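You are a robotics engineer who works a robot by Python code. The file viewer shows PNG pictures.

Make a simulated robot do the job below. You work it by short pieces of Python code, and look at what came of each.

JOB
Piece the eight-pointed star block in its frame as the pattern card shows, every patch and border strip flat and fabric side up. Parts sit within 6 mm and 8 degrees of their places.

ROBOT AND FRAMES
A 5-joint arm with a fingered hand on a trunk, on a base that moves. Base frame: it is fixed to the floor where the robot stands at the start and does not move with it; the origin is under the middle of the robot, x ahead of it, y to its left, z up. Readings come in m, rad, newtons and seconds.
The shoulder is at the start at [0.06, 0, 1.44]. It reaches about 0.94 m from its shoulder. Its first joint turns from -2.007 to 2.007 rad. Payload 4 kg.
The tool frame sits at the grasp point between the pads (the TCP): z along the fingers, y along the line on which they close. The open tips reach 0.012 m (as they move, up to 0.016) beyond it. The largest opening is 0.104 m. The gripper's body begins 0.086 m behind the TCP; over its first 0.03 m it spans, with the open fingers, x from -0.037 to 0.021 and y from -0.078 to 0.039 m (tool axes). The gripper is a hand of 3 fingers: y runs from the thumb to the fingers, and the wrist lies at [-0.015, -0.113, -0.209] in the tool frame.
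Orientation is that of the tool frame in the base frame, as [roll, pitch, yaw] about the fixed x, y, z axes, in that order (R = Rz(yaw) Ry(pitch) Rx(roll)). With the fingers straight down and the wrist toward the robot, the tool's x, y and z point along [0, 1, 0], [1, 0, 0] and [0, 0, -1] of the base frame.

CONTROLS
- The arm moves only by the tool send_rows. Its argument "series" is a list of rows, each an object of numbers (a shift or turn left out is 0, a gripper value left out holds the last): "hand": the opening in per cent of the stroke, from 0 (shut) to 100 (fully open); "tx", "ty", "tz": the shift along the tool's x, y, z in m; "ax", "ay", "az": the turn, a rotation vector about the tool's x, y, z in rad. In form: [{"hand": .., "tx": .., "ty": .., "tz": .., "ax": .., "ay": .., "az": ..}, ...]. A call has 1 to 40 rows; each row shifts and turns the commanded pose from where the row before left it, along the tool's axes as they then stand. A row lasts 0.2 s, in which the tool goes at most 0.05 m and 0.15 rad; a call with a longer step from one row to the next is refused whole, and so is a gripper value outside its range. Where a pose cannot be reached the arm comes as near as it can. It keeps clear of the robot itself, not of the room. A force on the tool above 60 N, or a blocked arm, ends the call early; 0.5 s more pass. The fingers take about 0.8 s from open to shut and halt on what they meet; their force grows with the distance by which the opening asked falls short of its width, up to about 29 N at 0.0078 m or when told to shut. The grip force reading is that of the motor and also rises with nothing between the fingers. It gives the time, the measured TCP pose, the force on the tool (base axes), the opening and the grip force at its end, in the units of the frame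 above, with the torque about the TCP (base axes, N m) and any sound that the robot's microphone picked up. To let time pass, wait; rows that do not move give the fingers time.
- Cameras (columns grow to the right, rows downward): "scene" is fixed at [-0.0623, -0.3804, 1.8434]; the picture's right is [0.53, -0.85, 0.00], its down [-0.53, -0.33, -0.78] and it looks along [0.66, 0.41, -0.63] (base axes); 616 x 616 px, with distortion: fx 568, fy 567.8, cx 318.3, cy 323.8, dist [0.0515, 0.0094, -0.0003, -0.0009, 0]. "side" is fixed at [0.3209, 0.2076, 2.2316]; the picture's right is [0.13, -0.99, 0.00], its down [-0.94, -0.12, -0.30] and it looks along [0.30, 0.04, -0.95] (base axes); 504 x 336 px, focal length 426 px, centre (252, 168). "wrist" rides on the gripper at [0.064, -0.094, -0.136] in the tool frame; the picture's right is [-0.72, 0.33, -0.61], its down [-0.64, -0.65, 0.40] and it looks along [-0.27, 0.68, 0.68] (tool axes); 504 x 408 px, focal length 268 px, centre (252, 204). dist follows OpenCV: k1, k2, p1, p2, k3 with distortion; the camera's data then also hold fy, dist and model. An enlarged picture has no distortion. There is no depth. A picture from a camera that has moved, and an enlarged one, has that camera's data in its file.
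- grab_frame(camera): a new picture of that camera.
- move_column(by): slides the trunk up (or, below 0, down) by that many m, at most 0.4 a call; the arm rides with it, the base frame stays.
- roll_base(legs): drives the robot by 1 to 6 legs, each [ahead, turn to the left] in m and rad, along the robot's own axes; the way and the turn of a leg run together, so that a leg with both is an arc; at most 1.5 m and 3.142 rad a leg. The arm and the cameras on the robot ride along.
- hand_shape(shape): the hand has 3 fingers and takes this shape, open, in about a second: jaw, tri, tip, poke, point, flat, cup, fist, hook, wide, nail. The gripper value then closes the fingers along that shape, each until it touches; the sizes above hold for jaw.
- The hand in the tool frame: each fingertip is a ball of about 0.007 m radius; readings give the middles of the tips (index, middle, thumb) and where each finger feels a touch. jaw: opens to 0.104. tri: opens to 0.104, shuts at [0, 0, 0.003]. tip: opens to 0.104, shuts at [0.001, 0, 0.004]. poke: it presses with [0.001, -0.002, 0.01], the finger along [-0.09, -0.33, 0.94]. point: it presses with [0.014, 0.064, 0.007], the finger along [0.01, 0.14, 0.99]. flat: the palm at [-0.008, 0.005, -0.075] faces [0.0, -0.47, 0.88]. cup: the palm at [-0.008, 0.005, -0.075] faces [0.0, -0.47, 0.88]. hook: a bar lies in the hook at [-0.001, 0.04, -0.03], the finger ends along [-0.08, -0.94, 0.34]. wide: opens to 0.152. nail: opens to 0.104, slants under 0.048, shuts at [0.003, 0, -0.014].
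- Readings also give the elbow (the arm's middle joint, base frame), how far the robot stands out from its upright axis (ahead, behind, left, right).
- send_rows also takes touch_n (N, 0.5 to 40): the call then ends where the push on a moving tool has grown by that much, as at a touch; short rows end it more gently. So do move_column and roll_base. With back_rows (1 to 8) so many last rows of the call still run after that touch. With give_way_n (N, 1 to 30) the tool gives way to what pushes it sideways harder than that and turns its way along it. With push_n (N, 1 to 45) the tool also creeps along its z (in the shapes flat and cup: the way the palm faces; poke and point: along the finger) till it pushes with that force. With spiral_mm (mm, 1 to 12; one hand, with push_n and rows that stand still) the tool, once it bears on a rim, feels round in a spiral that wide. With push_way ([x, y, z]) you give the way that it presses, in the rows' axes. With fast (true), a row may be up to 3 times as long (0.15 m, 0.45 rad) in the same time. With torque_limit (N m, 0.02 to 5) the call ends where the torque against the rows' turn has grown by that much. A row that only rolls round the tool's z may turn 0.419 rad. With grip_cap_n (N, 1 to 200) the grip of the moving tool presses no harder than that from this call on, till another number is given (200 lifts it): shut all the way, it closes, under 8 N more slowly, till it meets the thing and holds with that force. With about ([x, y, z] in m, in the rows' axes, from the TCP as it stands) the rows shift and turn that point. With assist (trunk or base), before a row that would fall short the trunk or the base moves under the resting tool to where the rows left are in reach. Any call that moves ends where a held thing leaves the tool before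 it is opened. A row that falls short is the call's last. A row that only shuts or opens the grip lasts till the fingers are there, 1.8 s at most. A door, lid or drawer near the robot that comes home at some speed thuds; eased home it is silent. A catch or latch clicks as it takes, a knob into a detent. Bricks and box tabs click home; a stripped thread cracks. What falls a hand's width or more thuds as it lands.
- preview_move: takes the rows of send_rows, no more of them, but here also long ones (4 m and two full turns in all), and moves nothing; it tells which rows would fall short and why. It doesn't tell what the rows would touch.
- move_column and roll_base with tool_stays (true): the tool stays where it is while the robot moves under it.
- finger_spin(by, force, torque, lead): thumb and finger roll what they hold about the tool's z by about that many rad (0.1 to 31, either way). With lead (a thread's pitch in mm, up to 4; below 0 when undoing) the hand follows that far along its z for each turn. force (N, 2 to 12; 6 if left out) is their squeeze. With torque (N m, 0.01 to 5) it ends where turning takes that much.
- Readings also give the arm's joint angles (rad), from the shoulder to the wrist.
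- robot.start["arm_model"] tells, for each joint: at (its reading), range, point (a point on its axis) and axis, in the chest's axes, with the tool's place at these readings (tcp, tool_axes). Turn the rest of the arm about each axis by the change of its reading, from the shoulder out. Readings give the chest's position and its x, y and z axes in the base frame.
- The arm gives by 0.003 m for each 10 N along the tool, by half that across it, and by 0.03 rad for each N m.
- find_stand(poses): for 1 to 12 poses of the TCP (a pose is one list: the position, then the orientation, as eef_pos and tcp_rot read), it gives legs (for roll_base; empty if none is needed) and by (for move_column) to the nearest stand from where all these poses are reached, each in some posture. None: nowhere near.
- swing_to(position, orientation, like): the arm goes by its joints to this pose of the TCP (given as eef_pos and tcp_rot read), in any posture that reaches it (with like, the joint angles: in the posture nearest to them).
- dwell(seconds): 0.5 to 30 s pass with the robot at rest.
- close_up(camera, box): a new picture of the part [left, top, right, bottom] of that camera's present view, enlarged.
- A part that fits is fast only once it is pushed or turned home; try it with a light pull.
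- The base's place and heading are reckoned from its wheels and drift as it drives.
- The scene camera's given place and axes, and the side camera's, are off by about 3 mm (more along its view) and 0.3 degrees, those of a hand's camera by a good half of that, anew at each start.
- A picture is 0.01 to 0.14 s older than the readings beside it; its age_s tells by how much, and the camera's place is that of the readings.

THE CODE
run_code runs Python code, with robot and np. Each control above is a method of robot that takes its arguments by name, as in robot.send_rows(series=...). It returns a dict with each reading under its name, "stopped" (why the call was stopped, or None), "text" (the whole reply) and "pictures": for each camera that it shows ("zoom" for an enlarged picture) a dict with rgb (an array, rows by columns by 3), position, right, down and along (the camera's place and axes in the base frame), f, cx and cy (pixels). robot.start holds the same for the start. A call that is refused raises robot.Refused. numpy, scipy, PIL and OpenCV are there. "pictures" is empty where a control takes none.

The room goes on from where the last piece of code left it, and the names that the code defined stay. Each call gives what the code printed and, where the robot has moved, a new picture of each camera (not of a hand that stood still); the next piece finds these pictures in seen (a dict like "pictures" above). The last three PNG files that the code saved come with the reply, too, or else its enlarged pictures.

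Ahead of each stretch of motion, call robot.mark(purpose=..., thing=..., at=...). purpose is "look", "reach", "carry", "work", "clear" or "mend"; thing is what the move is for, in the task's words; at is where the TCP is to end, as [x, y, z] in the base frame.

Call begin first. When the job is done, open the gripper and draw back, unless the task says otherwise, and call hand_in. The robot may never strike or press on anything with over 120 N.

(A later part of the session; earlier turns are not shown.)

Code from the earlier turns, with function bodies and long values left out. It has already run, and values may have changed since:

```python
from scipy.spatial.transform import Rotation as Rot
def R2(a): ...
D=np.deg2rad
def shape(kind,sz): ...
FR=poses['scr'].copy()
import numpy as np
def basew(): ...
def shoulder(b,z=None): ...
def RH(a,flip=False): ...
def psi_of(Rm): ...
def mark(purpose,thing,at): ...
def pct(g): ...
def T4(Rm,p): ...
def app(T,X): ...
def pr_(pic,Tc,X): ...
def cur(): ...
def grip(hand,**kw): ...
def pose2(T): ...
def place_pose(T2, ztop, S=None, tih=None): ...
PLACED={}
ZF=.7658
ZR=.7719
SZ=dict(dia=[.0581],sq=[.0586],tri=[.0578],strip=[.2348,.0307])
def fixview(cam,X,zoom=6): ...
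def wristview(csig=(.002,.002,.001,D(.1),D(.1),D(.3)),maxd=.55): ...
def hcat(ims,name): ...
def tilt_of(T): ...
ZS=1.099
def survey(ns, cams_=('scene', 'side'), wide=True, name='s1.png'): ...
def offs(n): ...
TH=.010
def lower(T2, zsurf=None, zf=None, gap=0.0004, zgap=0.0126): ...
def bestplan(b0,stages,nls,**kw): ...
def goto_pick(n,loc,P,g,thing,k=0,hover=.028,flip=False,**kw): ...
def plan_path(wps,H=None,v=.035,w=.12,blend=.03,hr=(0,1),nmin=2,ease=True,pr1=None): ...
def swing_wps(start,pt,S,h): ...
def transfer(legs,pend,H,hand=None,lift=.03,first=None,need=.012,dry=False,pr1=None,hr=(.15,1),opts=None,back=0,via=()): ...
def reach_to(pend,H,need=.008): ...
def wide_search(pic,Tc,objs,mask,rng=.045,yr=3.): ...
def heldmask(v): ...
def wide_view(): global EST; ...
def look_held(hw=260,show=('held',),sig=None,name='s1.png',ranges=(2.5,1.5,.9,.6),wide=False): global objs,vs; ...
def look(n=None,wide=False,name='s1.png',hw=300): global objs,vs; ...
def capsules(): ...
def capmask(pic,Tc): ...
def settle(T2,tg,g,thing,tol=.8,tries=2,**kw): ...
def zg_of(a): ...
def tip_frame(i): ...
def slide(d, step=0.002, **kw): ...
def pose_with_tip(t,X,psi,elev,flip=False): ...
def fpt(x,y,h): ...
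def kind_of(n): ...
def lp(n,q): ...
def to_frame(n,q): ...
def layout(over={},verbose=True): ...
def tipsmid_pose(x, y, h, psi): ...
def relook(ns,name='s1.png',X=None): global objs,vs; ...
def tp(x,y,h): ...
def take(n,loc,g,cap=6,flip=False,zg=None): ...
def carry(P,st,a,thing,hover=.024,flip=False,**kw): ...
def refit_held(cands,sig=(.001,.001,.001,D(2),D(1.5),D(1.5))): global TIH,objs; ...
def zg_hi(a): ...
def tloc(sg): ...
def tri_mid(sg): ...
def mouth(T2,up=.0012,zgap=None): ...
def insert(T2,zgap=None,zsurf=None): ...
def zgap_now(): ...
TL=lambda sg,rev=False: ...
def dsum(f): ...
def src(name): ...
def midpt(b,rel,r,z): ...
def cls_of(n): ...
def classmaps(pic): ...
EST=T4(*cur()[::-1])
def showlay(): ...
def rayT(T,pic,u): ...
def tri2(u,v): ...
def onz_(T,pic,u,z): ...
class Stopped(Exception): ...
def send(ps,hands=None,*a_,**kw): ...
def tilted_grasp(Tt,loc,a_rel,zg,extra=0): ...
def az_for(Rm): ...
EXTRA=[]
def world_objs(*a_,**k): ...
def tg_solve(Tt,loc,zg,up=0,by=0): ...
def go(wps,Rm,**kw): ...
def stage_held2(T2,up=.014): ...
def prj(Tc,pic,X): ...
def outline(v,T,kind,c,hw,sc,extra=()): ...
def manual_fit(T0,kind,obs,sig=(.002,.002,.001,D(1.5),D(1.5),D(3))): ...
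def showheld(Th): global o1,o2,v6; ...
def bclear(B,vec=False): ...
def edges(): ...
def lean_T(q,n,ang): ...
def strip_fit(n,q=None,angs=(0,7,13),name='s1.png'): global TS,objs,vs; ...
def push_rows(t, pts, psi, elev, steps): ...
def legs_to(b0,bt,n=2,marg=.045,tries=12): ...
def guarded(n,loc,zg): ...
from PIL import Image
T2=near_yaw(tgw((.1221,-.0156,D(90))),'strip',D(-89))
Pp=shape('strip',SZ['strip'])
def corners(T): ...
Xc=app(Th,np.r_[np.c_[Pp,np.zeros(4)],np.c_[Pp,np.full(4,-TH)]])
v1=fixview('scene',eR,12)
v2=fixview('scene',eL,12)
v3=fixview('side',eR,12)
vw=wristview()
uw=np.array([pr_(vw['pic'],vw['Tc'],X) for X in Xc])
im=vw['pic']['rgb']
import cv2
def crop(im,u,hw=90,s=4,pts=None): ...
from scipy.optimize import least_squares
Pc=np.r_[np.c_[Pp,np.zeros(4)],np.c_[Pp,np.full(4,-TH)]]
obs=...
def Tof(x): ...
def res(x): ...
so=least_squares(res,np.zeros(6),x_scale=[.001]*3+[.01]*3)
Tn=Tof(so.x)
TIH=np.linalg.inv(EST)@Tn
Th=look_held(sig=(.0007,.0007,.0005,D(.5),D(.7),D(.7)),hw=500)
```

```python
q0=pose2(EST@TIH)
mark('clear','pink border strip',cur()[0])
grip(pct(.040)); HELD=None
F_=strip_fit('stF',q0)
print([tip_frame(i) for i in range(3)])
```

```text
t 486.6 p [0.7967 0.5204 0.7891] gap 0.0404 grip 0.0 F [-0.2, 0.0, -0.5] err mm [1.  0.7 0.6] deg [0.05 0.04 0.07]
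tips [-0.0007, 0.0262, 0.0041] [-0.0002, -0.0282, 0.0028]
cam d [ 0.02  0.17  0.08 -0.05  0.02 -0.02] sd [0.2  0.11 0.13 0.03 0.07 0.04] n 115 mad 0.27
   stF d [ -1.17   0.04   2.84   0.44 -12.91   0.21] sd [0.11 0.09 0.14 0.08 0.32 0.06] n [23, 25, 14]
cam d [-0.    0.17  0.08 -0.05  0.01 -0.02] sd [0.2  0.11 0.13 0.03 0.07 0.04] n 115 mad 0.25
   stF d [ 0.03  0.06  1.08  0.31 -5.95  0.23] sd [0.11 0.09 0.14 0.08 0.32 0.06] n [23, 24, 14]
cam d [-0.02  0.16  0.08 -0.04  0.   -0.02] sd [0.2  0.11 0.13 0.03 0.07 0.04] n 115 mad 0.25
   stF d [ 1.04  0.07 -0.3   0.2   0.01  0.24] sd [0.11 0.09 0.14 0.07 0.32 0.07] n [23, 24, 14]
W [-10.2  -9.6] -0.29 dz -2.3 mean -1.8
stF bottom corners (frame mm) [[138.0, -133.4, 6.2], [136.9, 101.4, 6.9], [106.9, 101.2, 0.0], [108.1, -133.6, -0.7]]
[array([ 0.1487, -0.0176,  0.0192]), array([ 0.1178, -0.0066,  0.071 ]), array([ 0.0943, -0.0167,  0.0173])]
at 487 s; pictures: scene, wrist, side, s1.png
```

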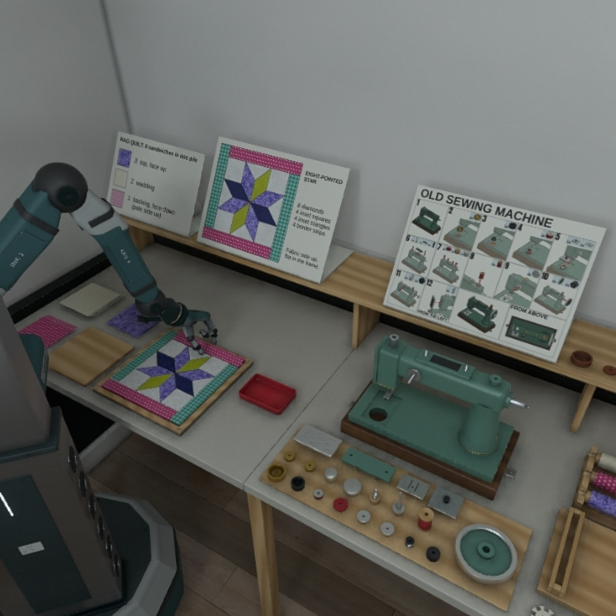

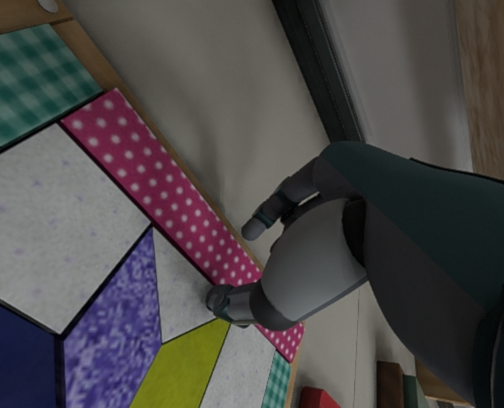

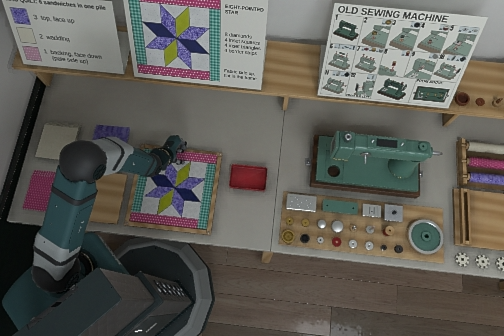

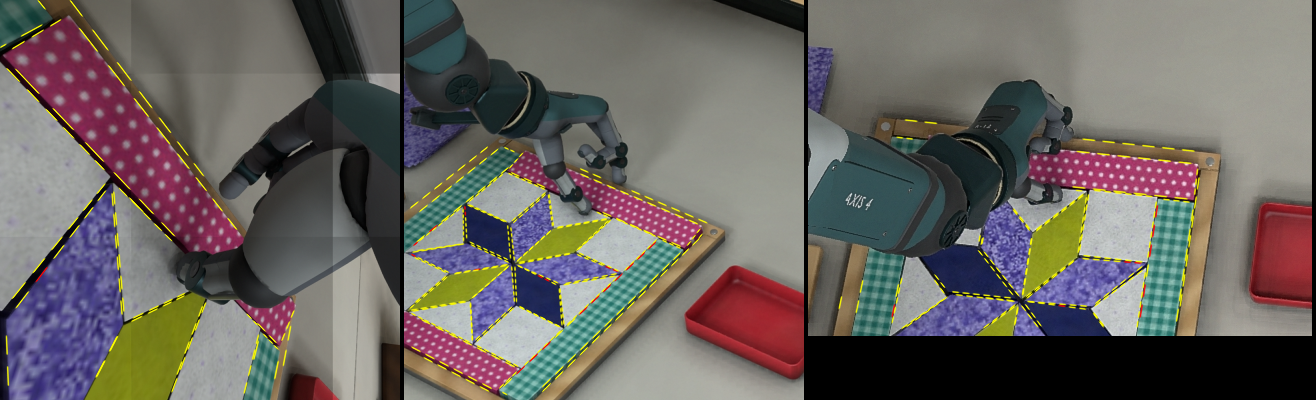

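```python
tI=np.array([-.0007,.0262,.0041])
p0,R0=cur()
print('tip',(p0+R0@tI), fpt(.1487,-.0176,.0192), np.degrees(np.arcsin(R0[2,1])))
ps=push_rows(tI,[(146.5,-31,18),(137.6,-31,18),(137.6,-31,18),(143.5,-31,19.5)],psi_of(R0),D(-4),[3,6,1,2])
for p,R in ps:
    th=p+R@np.array([-.0002,-.0282,.0028])
    print(np.round(p,4), round((th[2]-ZF)*1000,1), np.degrees(np.arctan2(R[2,0],-R[2,2])).round(1))
```

```text
tip [0.8218 0.5177 0.785 ] [0.8218 0.5177 0.785 ] 0.16241345520506628
[0.795  0.5152 0.7888] 21.1 -18.8
[0.7945 0.5107 0.7891] 22.0 -18.5
[0.794  0.5062 0.7893] 22.9 -18.3
[0.7925 0.5062 0.7893] 22.9 -18.3
[0.791  0.5061 0.7893] 22.9 -18.4
[0.7895 0.5061 0.7893] 22.9 -18.5
[0.788  0.5061 0.7893] 22.9 -18.5
[0.7866 0.5061 0.7893] 22.9 -18.6
[0.7851 0.506  0.7893] 22.9 -18.6
[0.7851 0.506  0.7893] 22.9 -18.6
[0.788  0.5061 0.79  ] 23.6 -18.5
[0.791  0.5061 0.7908] 24.4 -18.4
at 487 s; pictures: none, as the robot has not moved
```

```python
mark('work','pink border strip',ps[-4][0])
r=send(ps)
print([tip_frame(i) for i in range(3)])
F_=strip_fit('stF',angs=(0,7,13))
```

```text
t 489.3 p [0.7918 0.5058 0.7915] gap 0.0410 grip 0.0 F [0.0, -0.8, -0.2] err mm [ 0.8 -0.3  0.7] deg [ 0.19 -0.16 -0.11]
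[array([ 0.1449, -0.0312,  0.0199]), array([ 0.117 , -0.0215,  0.0733]), array([ 0.0892, -0.0301,  0.0216])]
cam d [ 0.11  0.16 -0.31  0.02  0.05 -0.15] sd [0.19 0.11 0.12 0.03 0.07 0.04] n 125 mad 0.27
   sqFR d [-1.71 -0.05  0.    0.    0.    0.1 ] sd [0.07 0.06 0.   0.   0.   0.14] n [11, 24, 24]
   stF d [-3.02 -0.28  0.24 -0.11  5.7  -0.1 ] sd [0.2  0.13 0.27 0.11 0.26 0.1 ] n [16, 20, 11]
cam d [ 0.05  0.2  -0.3   0.01  0.03 -0.14] sd [0.19 0.11 0.12 0.03 0.06 0.04] n 125 mad 0.30
   sqFR d [-1.7  -0.06  0.    0.    0.    0.09] sd [0.06 0.06 0.   0.   0.   0.14] n [11, 24, 24]
   stF d [-1.39 -0.1  -2.03 -0.09 12.64  0.09] sd [0.19 0.12 0.26 0.1  0.26 0.11] n [15, 19, 13]
cam d [ 0.06  0.16 -0.31  0.02  0.03 -0.15] sd [0.2  0.11 0.12 0.03 0.07 0.04] n 117 mad 0.27
   sqFR d [-1.71 -0.05  0.    0.    0.    0.1 ] sd [0.07 0.06 0.   0.   0.   0.14] n [11, 24, 24]
   stF d [ 0.09 -0.18 -2.97 -0.04 10.34 -0.74] sd [0.15 0.11 0.21 0.08 1.12 0.1 ] n [8, 14, 9]
W [-10.3  -9.3] -0.26 dz -1.9 mean -1.8
stF bottom corners (frame mm) [[134.1, -133.7, -1.3], [133.4, 101.1, -1.2], [102.8, 101.0, 1.9], [103.5, -133.8, 1.8]]
at 489 s; pictures: scene, wrist, side, s1.png
```

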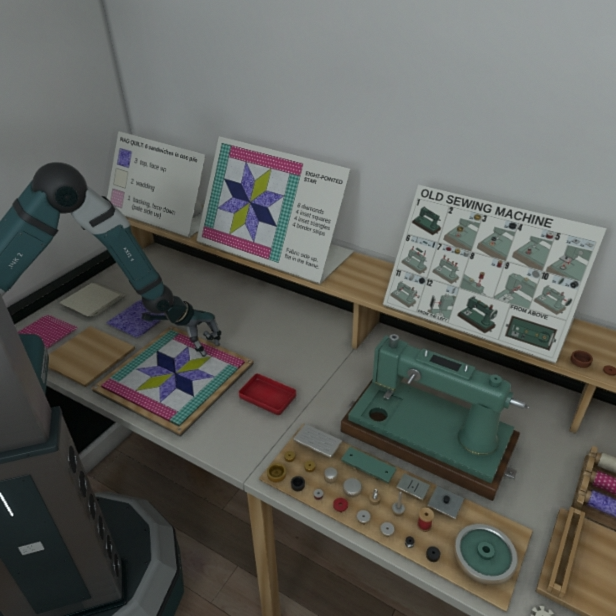

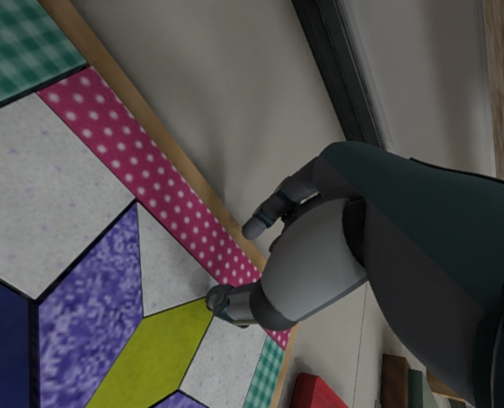

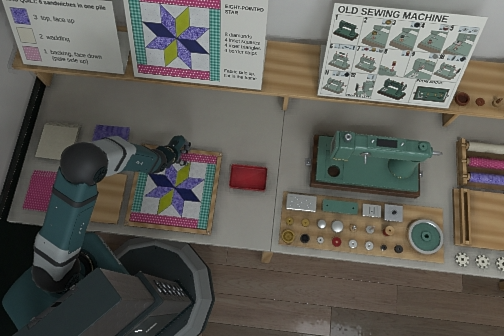

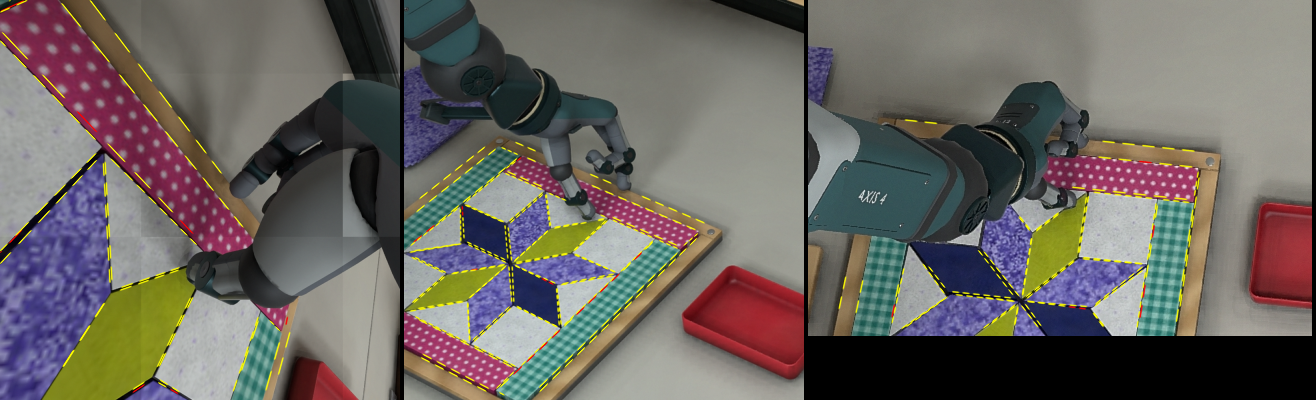

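```python
EXTRA[:]=[]
PLACED['stF']=('strip',pose2(TS)+np.array([-.0009,0,0]))
relook(['stF','sqFR','triF','sqFL','k7','k0','k6','stR'])
a1=robot.close_up(camera='scene',box=[205,335,265,395])['pictures']['zoom']['rgb']
a2=robot.close_up(camera='scene',box=[155,315,215,375])['pictures']['zoom']['rgb']
a3=robot.close_up(camera='wrist',box=[0,30,200,192])['pictures']['zoom']['rgb']
a4=robot.close_up(camera='wrist',box=[225,300,335,389])['pictures']['zoom']['rgb']
hcat([a1,a2],'s2.png'); hcat([np.clip(a3*1.5,0,255).astype(np.uint8),np.clip(a4*1.3,0,255).astype(np.uint8)],'s3.png')
```

```text
cam d [ 0.23  0.12  0.14 -0.01  0.09 -0.02] sd [0.18 0.1  0.12 0.03 0.06 0.04] n 127 mad 0.33
   k0 d [0.1  0.01 0.   0.   0.   0.1 ] sd [0.08 0.06 0.   0.   0.   0.08] n [19, 23, 12]
   k7 d [-0.37 -0.05  0.    0.    0.    0.15] sd [0.1  0.05 0.   0.   0.   0.11] n [12, 22, 21]
   k6 d [-0.45  0.44  0.    0.    0.   -0.42] sd [0.07 0.13 0.   0.   0.   0.12] n [2, 20, 21]
   triF d [-0.22  0.11  0.    0.    0.   -0.12] sd [0.06 0.08 0.   0.   0.   0.13] n [15, 12, 5]
   sqFR d [-1.76 -0.04  0.    0.    0.    0.09] sd [0.06 0.05 0.   0.   0.   0.14] n [11, 24, 24]
   sqFL d [-0.09  0.05  0.    0.    0.    0.2 ] sd [0.07 0.06 0.   0.   0.   0.11] n [14, 24, 1]
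   stR d [-0.48 -0.31  0.    0.    0.    0.1 ] sd [0.09 0.07 0.   0.   0.   0.06] n [6, 19, 15]
   stF d [-0.25  0.16  0.    0.    0.    0.02] sd [0.05 0.07 0.   0.   0.   0.04] n [20, 23, 12]
W [-10.4  -8.9] -0.28 dz -1.9 mean -1.9
{'stF': [-0.13, -0.14, 0.2], 'sqFR': [0.72, -0.35, 0.17], 'triF': [-0.16, -0.78, 0.88], 'sqFL': [0.36, -0.48, 0.04], 'k7': [0.2, -0.82, 0.84], 'k0': [-0.37, -1.92, 0.88], 'k6': [0.95, -1.19, 1.4], 'stR': [1.13, -0.42, 0.07]}
at 489 s; pictures: s1.png, s2.png, s3.png
```

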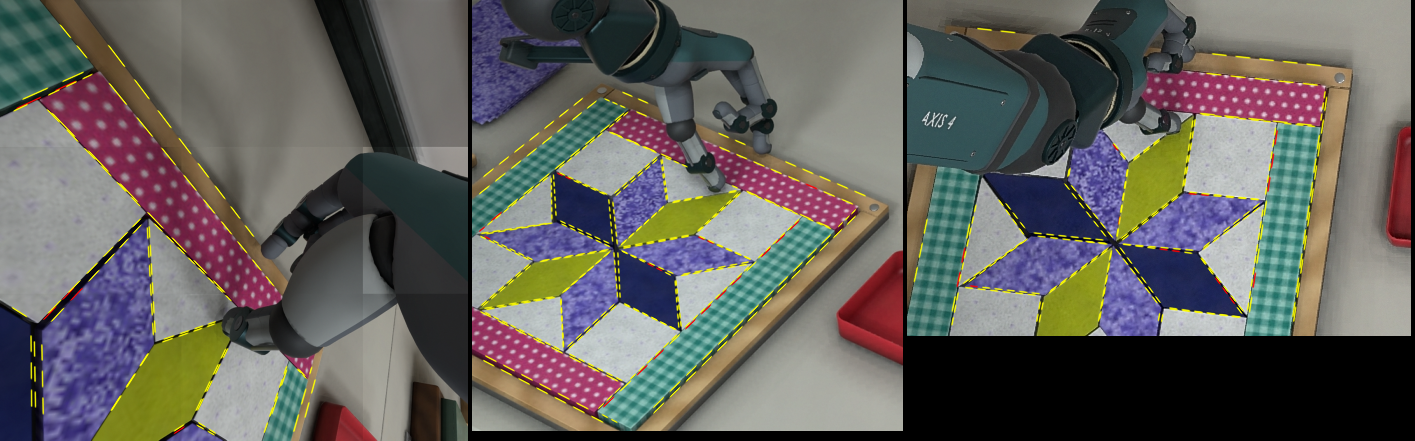

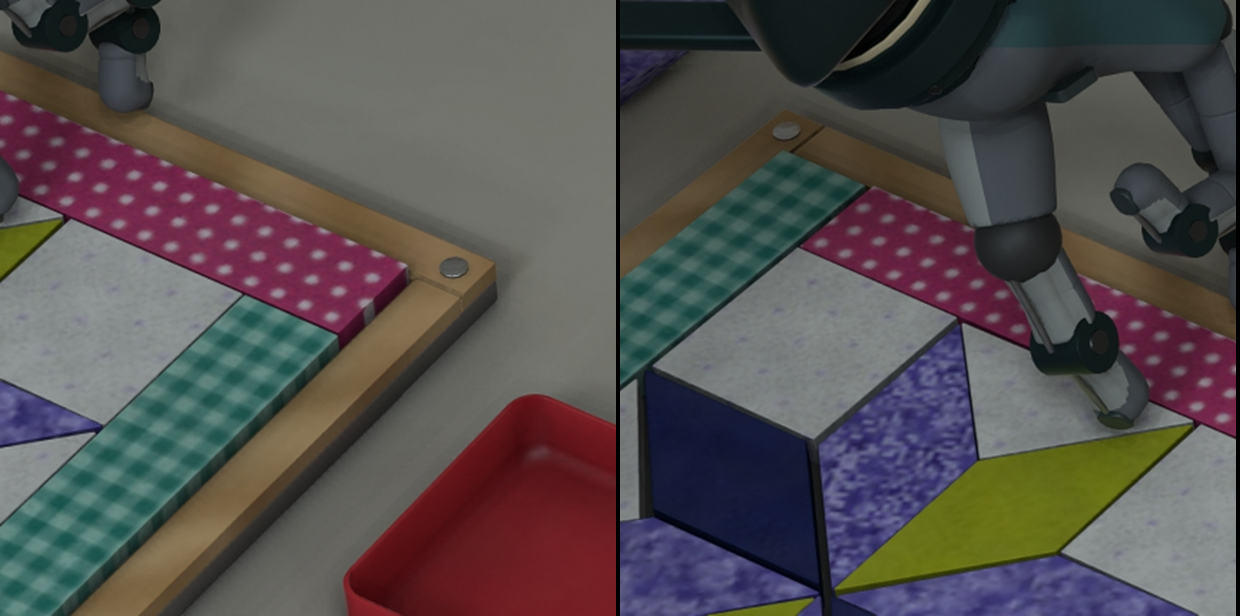

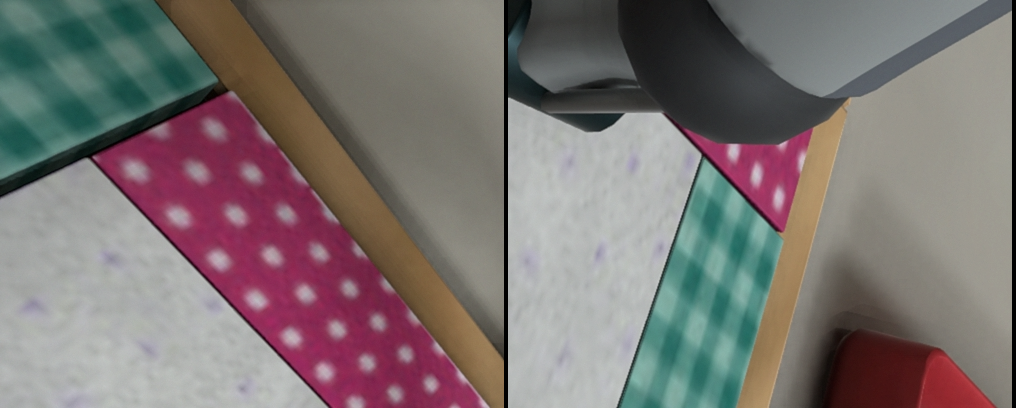

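```python
pend=np.array([0.78,0.80,0.92])
print(basew(), shoulder(basew(),ZS))
try:
    transfer([],pend,RH(D(-12),False),hand=100,lift=.04,dry=True)
except Exception as e: print('ERR',repr(e))
dsum(transfer)
```

```text
[0.301  0.6741 0.8461] [0.3408 0.7191 1.099 ]
transfer (0, 0) (0.138, 5, 'shelf') (9, 0, '') rows 10 legs []

9: legs get_iter d t swap3 build_list0 swap2 get_iter for_iter unpack_sequence2 =>d, t abs d call1 0.002 bool(>) pop_jump_if_true abs t call1 0.003 bool(>) pop_jump_if_true jump_backward d, t build_tuple2 list_append2 jump_backward end_for =>legs =>d =>t 
10: basew call0 =>b0 Sw call0 =>S cur call0 unpack_sequence2 =>p0 =>R0 legs pop_jump_if_false track b0, legs call2 -1 binary_subscr jump_forward b0 =>b1 Tb b0 call1 inv Tb b1 call1 call1 @ =>M app M pend call2 =>prel 
11: first pop_jump_if_not_none p0 0 0 lift build_list3 + build_list1 jump_forward list first call1 =>w0 R2 back call1 prel None 2 binary_slice S None 2 binary_slice - @ =>d np .hypot d call0 =>r None =>ch None copy1 =>c1 =>c2 
12: opts copy1 pop_jump_if_true build_list0 ((0, 0), (0, 0.02), (0, 0.032), (0.05, 0), (0.05, 0.025), (0.1, 0.025), (0.15, 0.025), (0.2, 0.025), (0.1, 0.05), (0.2, 0.05), (0.25, 0.05), (0.3, 0.05), (0.35, 0.05)) list_extend1 get_iter for_iter unpack_sequence2 =>dr =>dz 
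13: r dr - 0.46 bool(<) pop_jump_if_false dr 0 bool(>) pop_jump_if_false jump_backward 
14: np .r_ S None 2 binary_slice d r dr - * r / + prel 2 binary_subscr dz + build_tuple2 binary_subscr =>pt w0 list via call1 + =>wps wps swing_wps wps -1 binary_subscr pt S b0 2 binary_subscr call4 + =>wps 
15: plan_path wps H 0.045 0.135 0.05 hr, pr1 ('v', 'w', 'blend', 'hr', 'pr1') call7 unpack_sequence2 =>ps =>u pathclear ps 1 None binary_slice copy1 pop_jump_if_true ps call1 =>c1 legs pop_jump_if_false sweep b0, legs build_list2 ps -1 binary_subscr list_extend1 S list_append1 call6 call0 jump_forward (9, 0, '') =>c2 
16: c1 0 binary_subscr min need pathclear p0 R0 build_tuple2 build_list1 call1 0 binary_subscr 0.002 - call2 bool(>=) pop_jump_if_true jump_backward c2 0 binary_subscr need bool(>=) pop_jump_if_true jump_backward dr dz build_tuple2 =>ch jump_forward 
12: end_for 
17: print 'transfer' ch c1 c2 'rows' len ps call1 'legs' legs get_iter a t swap3 build_list0 swap2 get_iter for_iter unpack_sequence2 =>a =>t round float a call1 3 call2 round float deg t call1 call1 1 call2 build_tuple2 list_append2 jump_backward end_for swap3 =>t =>a call8 
18: ch pop_jump_if_not_none Exception 'no clear transfer' call1 raise_varargs1 
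19: dry pop_jump_if_false return_const0 
20: np .maximum .accumulate|self ps get_iter q swap2 build_list0 swap2 get_iter for_iter =>q q 0 binary_subscr 2 binary_subscr list_append2 jump_backward end_for swap2 =>q call1 =>up 
21: send ps hand pop_jump_if_not_none None jump_forward range len ps call1 call1 get_iter i swap2 build_list0 swap2 get_iter for_iter =>i up i binary_subscr p0 2 binary_subscr 0.02 + bool(>=) pop_jump_if_false i 1 bool(>) pop_jump_if_false hand jump_forward None list_append2 jump_backward end_for swap2 =>i call2 
22: legs pop_jump_if_false drive legs call1 
23: ch 0 binary_subscr 0 bool(>) pop_jump_if_true back pop_jump_if_false reach_to pend, H call2 return_const0 return_const0 
None: swap2 
9: swap3 =>t =>d reraise0 
None: swap2 
17: swap3 =>t =>a reraise0 
None: swap2 
20: swap2 =>q reraise0 
None: swap2 
21: swap2 =>i reraise0
at 489 s; pictures: none, as the robot has not moved
```

```python
mark('clear','pink border strip',pend)
transfer([],pend,RH(D(-12),False),hand=100,lift=.04)
print(len(PLACED))
out=survey(list(PLACED),wide=False)
for n in PLACED: print(n,offs(n))
```

```text
transfer (0, 0) (0.138, 5, 'shelf') (9, 0, '') rows 10 legs []
t 491.8 p [0.7801 0.7998 0.9222] gap 0.1041 grip 0.1 F [-0.2, -0.5, -0.5] err mm [ 0.1 -0.2  2.2] deg [-0.07 -0.19 -0.11]
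20
   k4 d [0.   0.05 0.   0.   0.   0.05] sd [0.1  0.07 0.   0.   0.   0.09] n [24, 24]
k4 off [0.72 0.51 0.19]
   k0 d [-0.14 -0.03  0.    0.    0.   -0.05] sd [0.11 0.07 0.   0.   0.   0.1 ] n [23, 17]
k0 off [-0.51 -1.95  0.83]
   k2 d [-0.    0.05  0.    0.    0.    0.02] sd [0.06 0.11 0.   0.   0.   0.1 ] n [21, 22]
k2 off [-0.11 -2.24  0.5 ]
   stL d [ 0.02  0.12  0.    0.    0.   -0.06] sd [0.14 0.06 0.   0.   0.   0.05] n [28, 30]
stL off [-0.41  0.48 -0.08]
   k7 d [-0.07 -0.01  0.    0.    0.    0.05] sd [0.13 0.06 0.   0.   0.   0.11] n [24, 18]
k7 off [ 0.12 -0.83  0.89]
   k6 d [ 0.03 -0.03  0.    0.    0.   -0.06] sd [0.08 0.12 0.   0.   0.   0.12] n [21, 21]
k6 off [ 0.99 -1.22  1.33]
   k3 d [-0.09  0.02  0.    0.    0.    0.06] sd [0.11 0.06 0.   0.   0.   0.1 ] n [24, 24]
k3 off [-0.77 -0.14 -0.32]
   triN d [ 0.01  0.04  0.    0.    0.   -0.04] sd [0.05 0.08 0.   0.   0.   0.12] n [21, 21]
triN off [ 0.78 -1.16  0.25]
   k5 d [-0.17 -0.01  0.    0.    0.    0.59] sd [0.07 0.11 0.   0.   0.   0.1 ] n [22, 17]
k5 off [-0.01 -1.   -0.82]
   sqNR d [0.21 0.12 0.   0.   0.   0.04] sd [0.05 0.05 0.   0.   0.   0.14] n [24, 24]
sqNR off [ 0.98 -0.24  0.04]
   k1 d [-0.22 -0.28  0.    0.    0.    0.17] sd [0.09 0.12 0.   0.   0.   0.11] n [18, 18]
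k1 off [0.69 1.51 0.57]
   triL d [-0.03 -0.06  0.    0.    0.   -0.01] sd [0.08 0.05 0.   0.   0.   0.14] n [21, 21]
triL off [-2.84  0.15 -1.1 ]
   triR d [-0.31 -0.05  0.    0.    0.   -0.03] sd [0.08 0.05 0.   0.   0.   0.12] n [21, 21]
triR off [ 0.13 -0.13  0.06]
   sqNL d [-0.08 -0.14  0.    0.    0.    0.04] sd [0.06 0.06 0.   0.   0.   0.15] n [24, 24]
sqNL off [0.15 0.33 0.21]
   triF d [ 0.09 -0.04  0.    0.    0.   -0.19] sd [0.05 0.1  0.   0.   0.   0.14] n [19, 21]
triF off [-0.07 -0.82  0.69]
   sqFR d [ 0.    0.08  0.    0.    0.   -0.07] sd [0.06 0.06 0.   0.   0.   0.15] n [24, 24]
sqFR off [ 0.73 -0.28  0.1 ]
   sqFL d [ 0.17  0.02  0.    0.    0.   -0.1 ] sd [0.06 0.06 0.   0.   0.   0.15] n [24, 28]
sqFL off [ 0.53 -0.46 -0.06]
   stN d [-0.03  0.15  0.    0.    0.   -0.08] sd [0.05 0.12 0.   0.   0.   0.04] n [32, 29]
stN off [ 0.56 -0.13 -0.15]
   stR d [-0.06 -0.09  0.    0.    0.   -0.08] sd [0.11 0.07 0.   0.   0.   0.06] n [19, 23]
stR off [ 1.07 -0.51 -0.01]
   stF d [-0.06  0.14  0.    0.    0.    0.08] sd [0.07 0.12 0.   0.   0.   0.06] n [29, 32]
stF off [-0.19 -0.01  0.27]
k4 [0.72 0.51 0.19]
k0 [-0.51 -1.95  0.83]
k2 [-0.11 -2.24  0.5 ]
stL [-0.41  0.48 -0.08]
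k7 [ 0.12 -0.83  0.89]
k6 [ 0.99 -1.22  1.33]
k3 [-0.77 -0.14 -0.32]
triN [ 0.78 -1.16  0.25]
k5 [-0.01 -1.   -0.82]
sqNR [ 0.98 -0.24  0.04]
k1 [0.69 1.51 0.57]
triL [-2.84  0.15 -1.1 ]
triR [ 0.13 -0.13  0.06]
sqNL [0.15 0.33 0.21]
triF [-0.07 -0.82  0.69]
sqFR [ 0.73 -0.28  0.1 ]
sqFL [ 0.53 -0.46 -0.06]
stN [ 0.56 -0.13 -0.15]
stR [ 1.07 -0.51 -0.01]
stF [-0.19 -0.01  0.27]
at 492 s; pictures: scene, wrist, side, 2549_zoom.png, 2550_zoom.png, 2551_zoom.png
```

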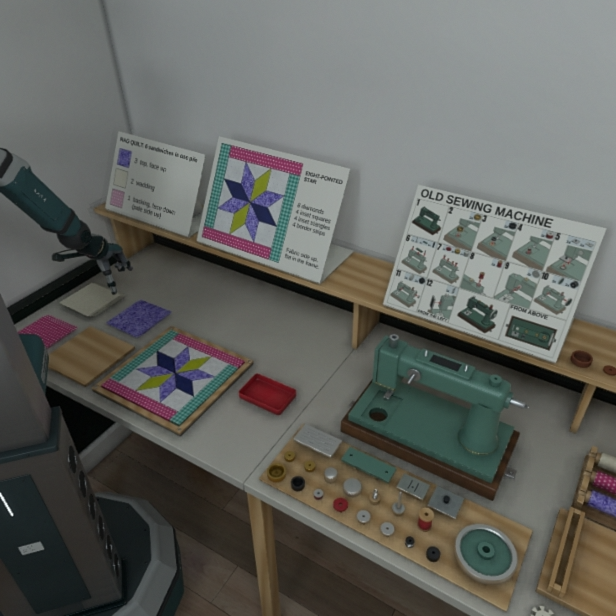

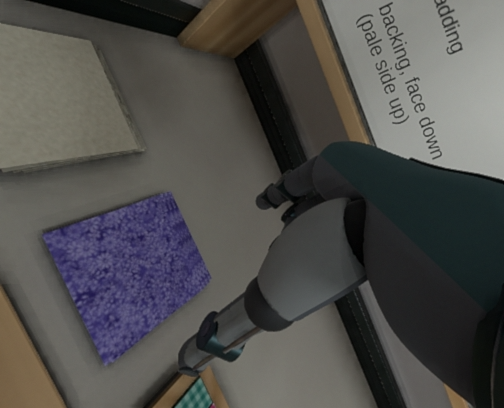

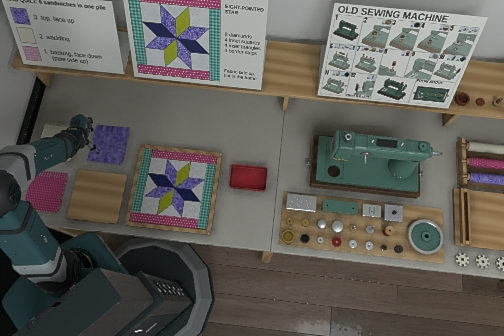

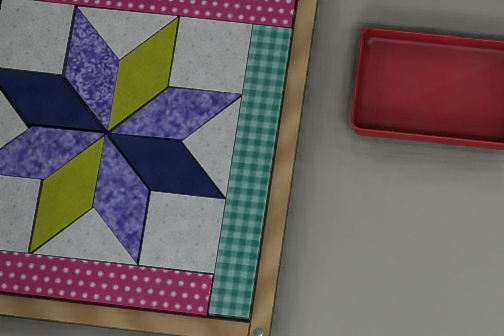

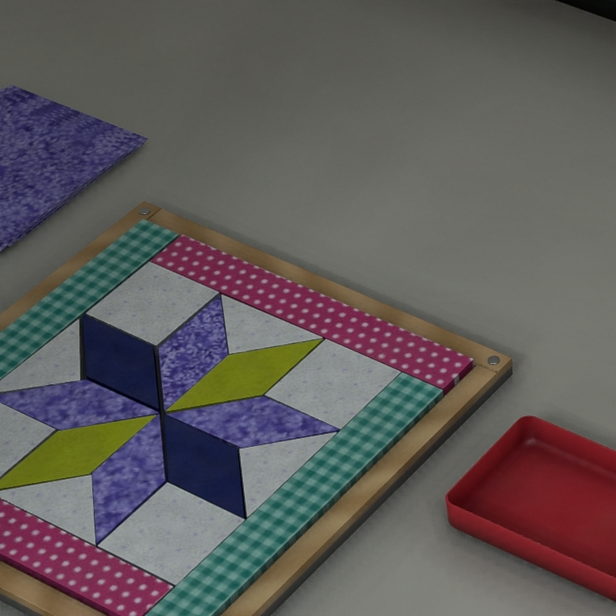

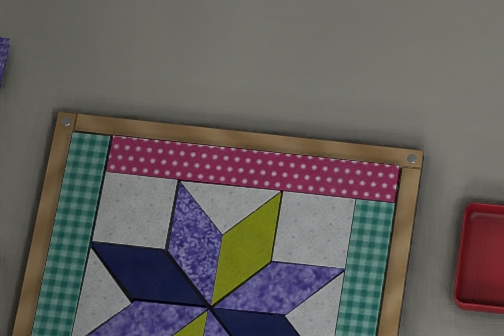

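```python
c=robot.close_up(camera='scene',box=[190,130,360,300])['pictures']['zoom']['rgb']
b=robot.close_up(camera='side',box=[100,135,255,238])['pictures']['zoom']['rgb']
b2=robot.close_up(camera='scene',box=[90,295,260,465])['pictures']['zoom']['rgb']
b=np.array(Image.fromarray(b).resize((924,616),Image.BICUBIC))
hcat([c,b[:,130:780]],'s1.png')
Image.fromarray(b2).resize((1000,1000),Image.BICUBIC).save('s2.png')
# start vs now for surroundings
s0=robot.start['pictures']['side']['rgb']; s1=robot.grab_frame(camera='side')['pictures']['side']['rgb']
hcat([np.array(Image.fromarray(s0).resize((756,504))),np.array(Image.fromarray(s1).resize((756,504)))],'s3.png')
```

```text
at 492 s; pictures: s1.png, s2.png, s3.png
```

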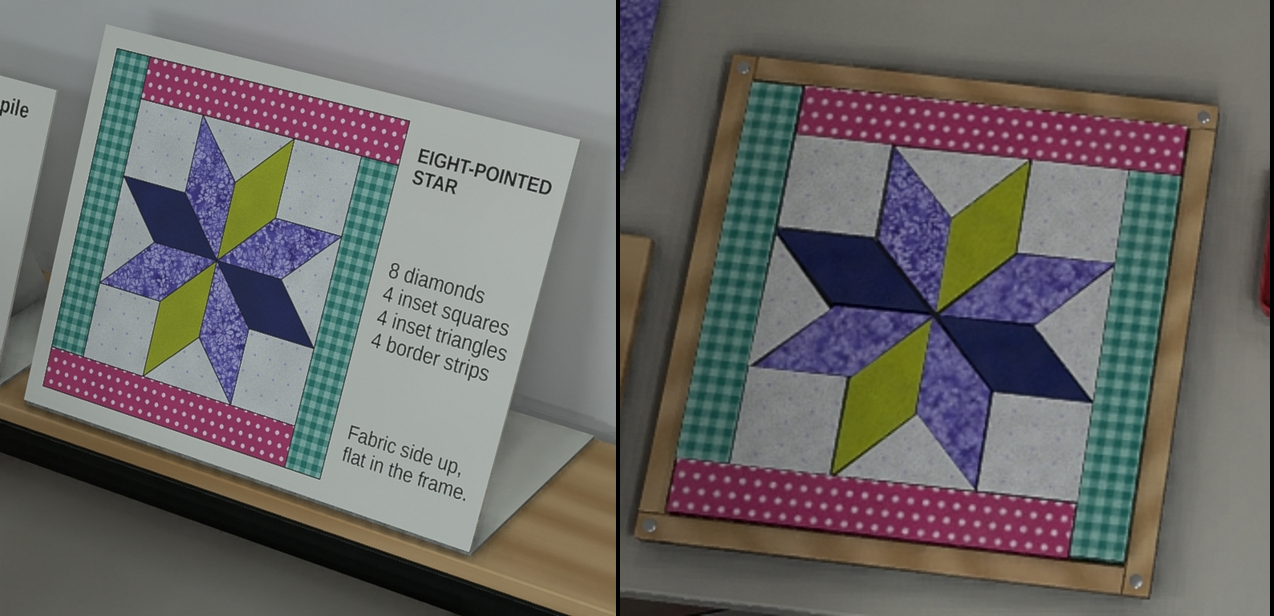

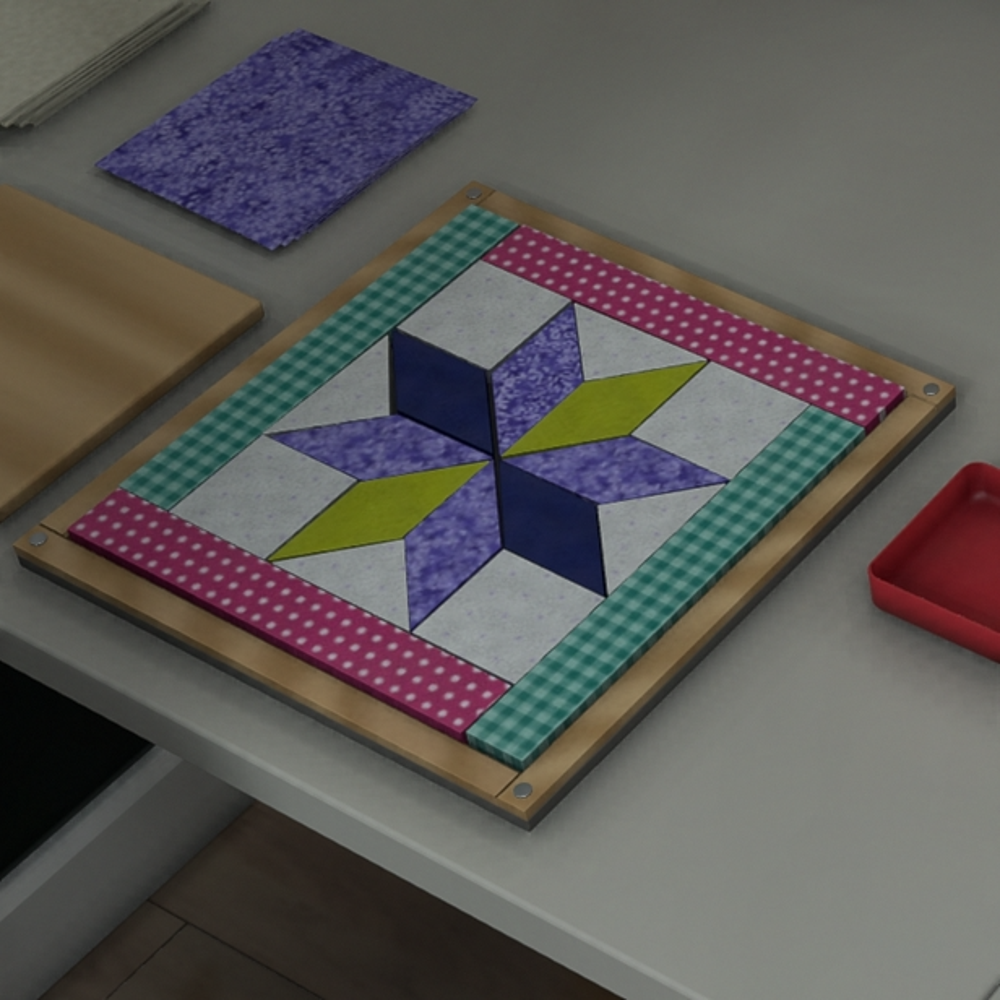

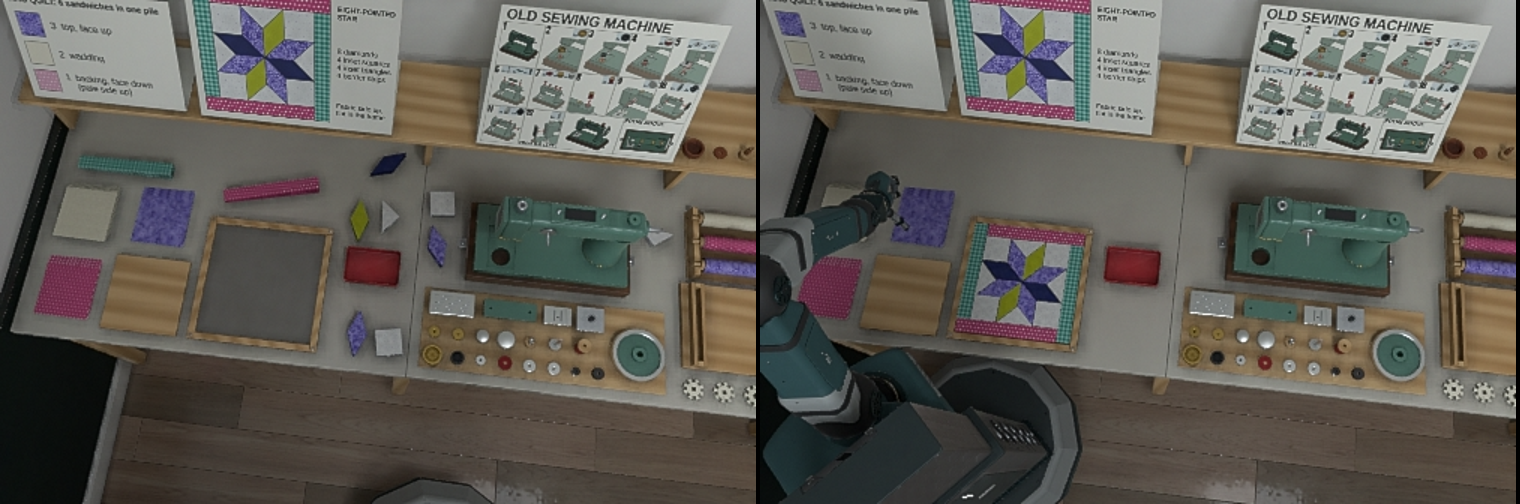

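```python
ims=[]
for n in ('k0','k2','k4','k6'):
    q=PLACED[n][1]; X=np.r_[q[:2],ZF+TH]
    v=fixview('scene',X,14); im=v['pic']['rgb']; u=pr_(v['pic'],v['Tc'],X).astype(int)
    ims.append(im[max(u[1]-160,0):u[1]+160,max(u[0]-190,0):u[0]+190])
v=fixview('side',np.r_[FR[:2],ZF+TH],4); im=v['pic']['rgb']
for n in ('k0','k2','k4','k6'):
    k,q=PLACED[n]; Pq=shape(k,SZ[k])*.75; X=np.c_[q[:2]+Pq@R2(q[2]).T,np.full(4,ZF+TH)]
    U=np.array([pr_(v['pic'],v['Tc'],x) for x in X]).astype(np.int32)
    m=np.zeros(im.shape[:2],np.uint8); cv2.fillPoly(m,[U],1)
    print(n,im[m>0].mean(0).round(1),im[m>0].std(0).round(1))
hcat([np.clip(i*1.5,0,255).astype(np.uint8) for i in ims],'s1.png')
```

```text
k0 [ 77.3  72.6 123.5] [18.8 19.8 17.1]
k2 [ 74.1  70.  117.6] [12.8 13.5 11.2]
k4 [ 81.9  77.5 130.4] [14.3 15.  12.4]
k6 [ 81.2  76.6 128.8] [14.2 15.  12.5]
at 492 s; pictures: s1.png
```

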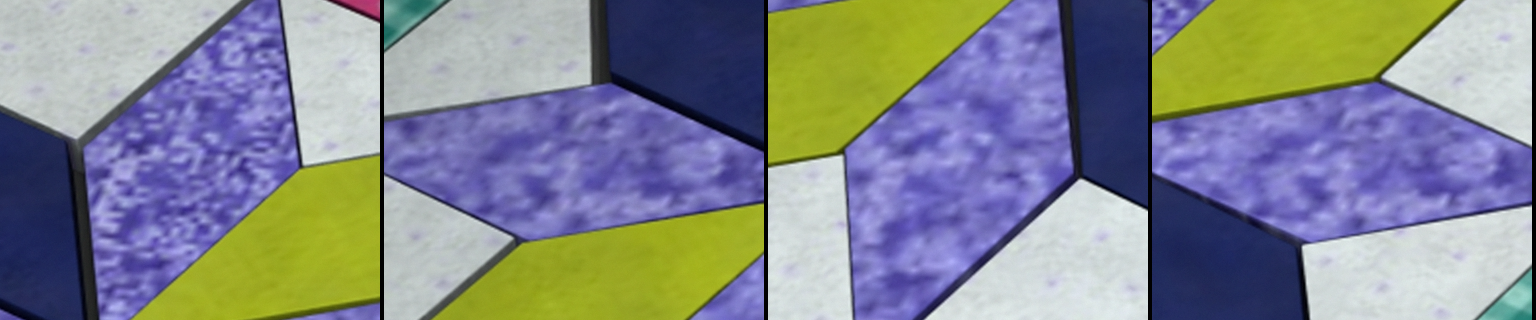

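Request:
hand_in()

```text
Handed in.
```

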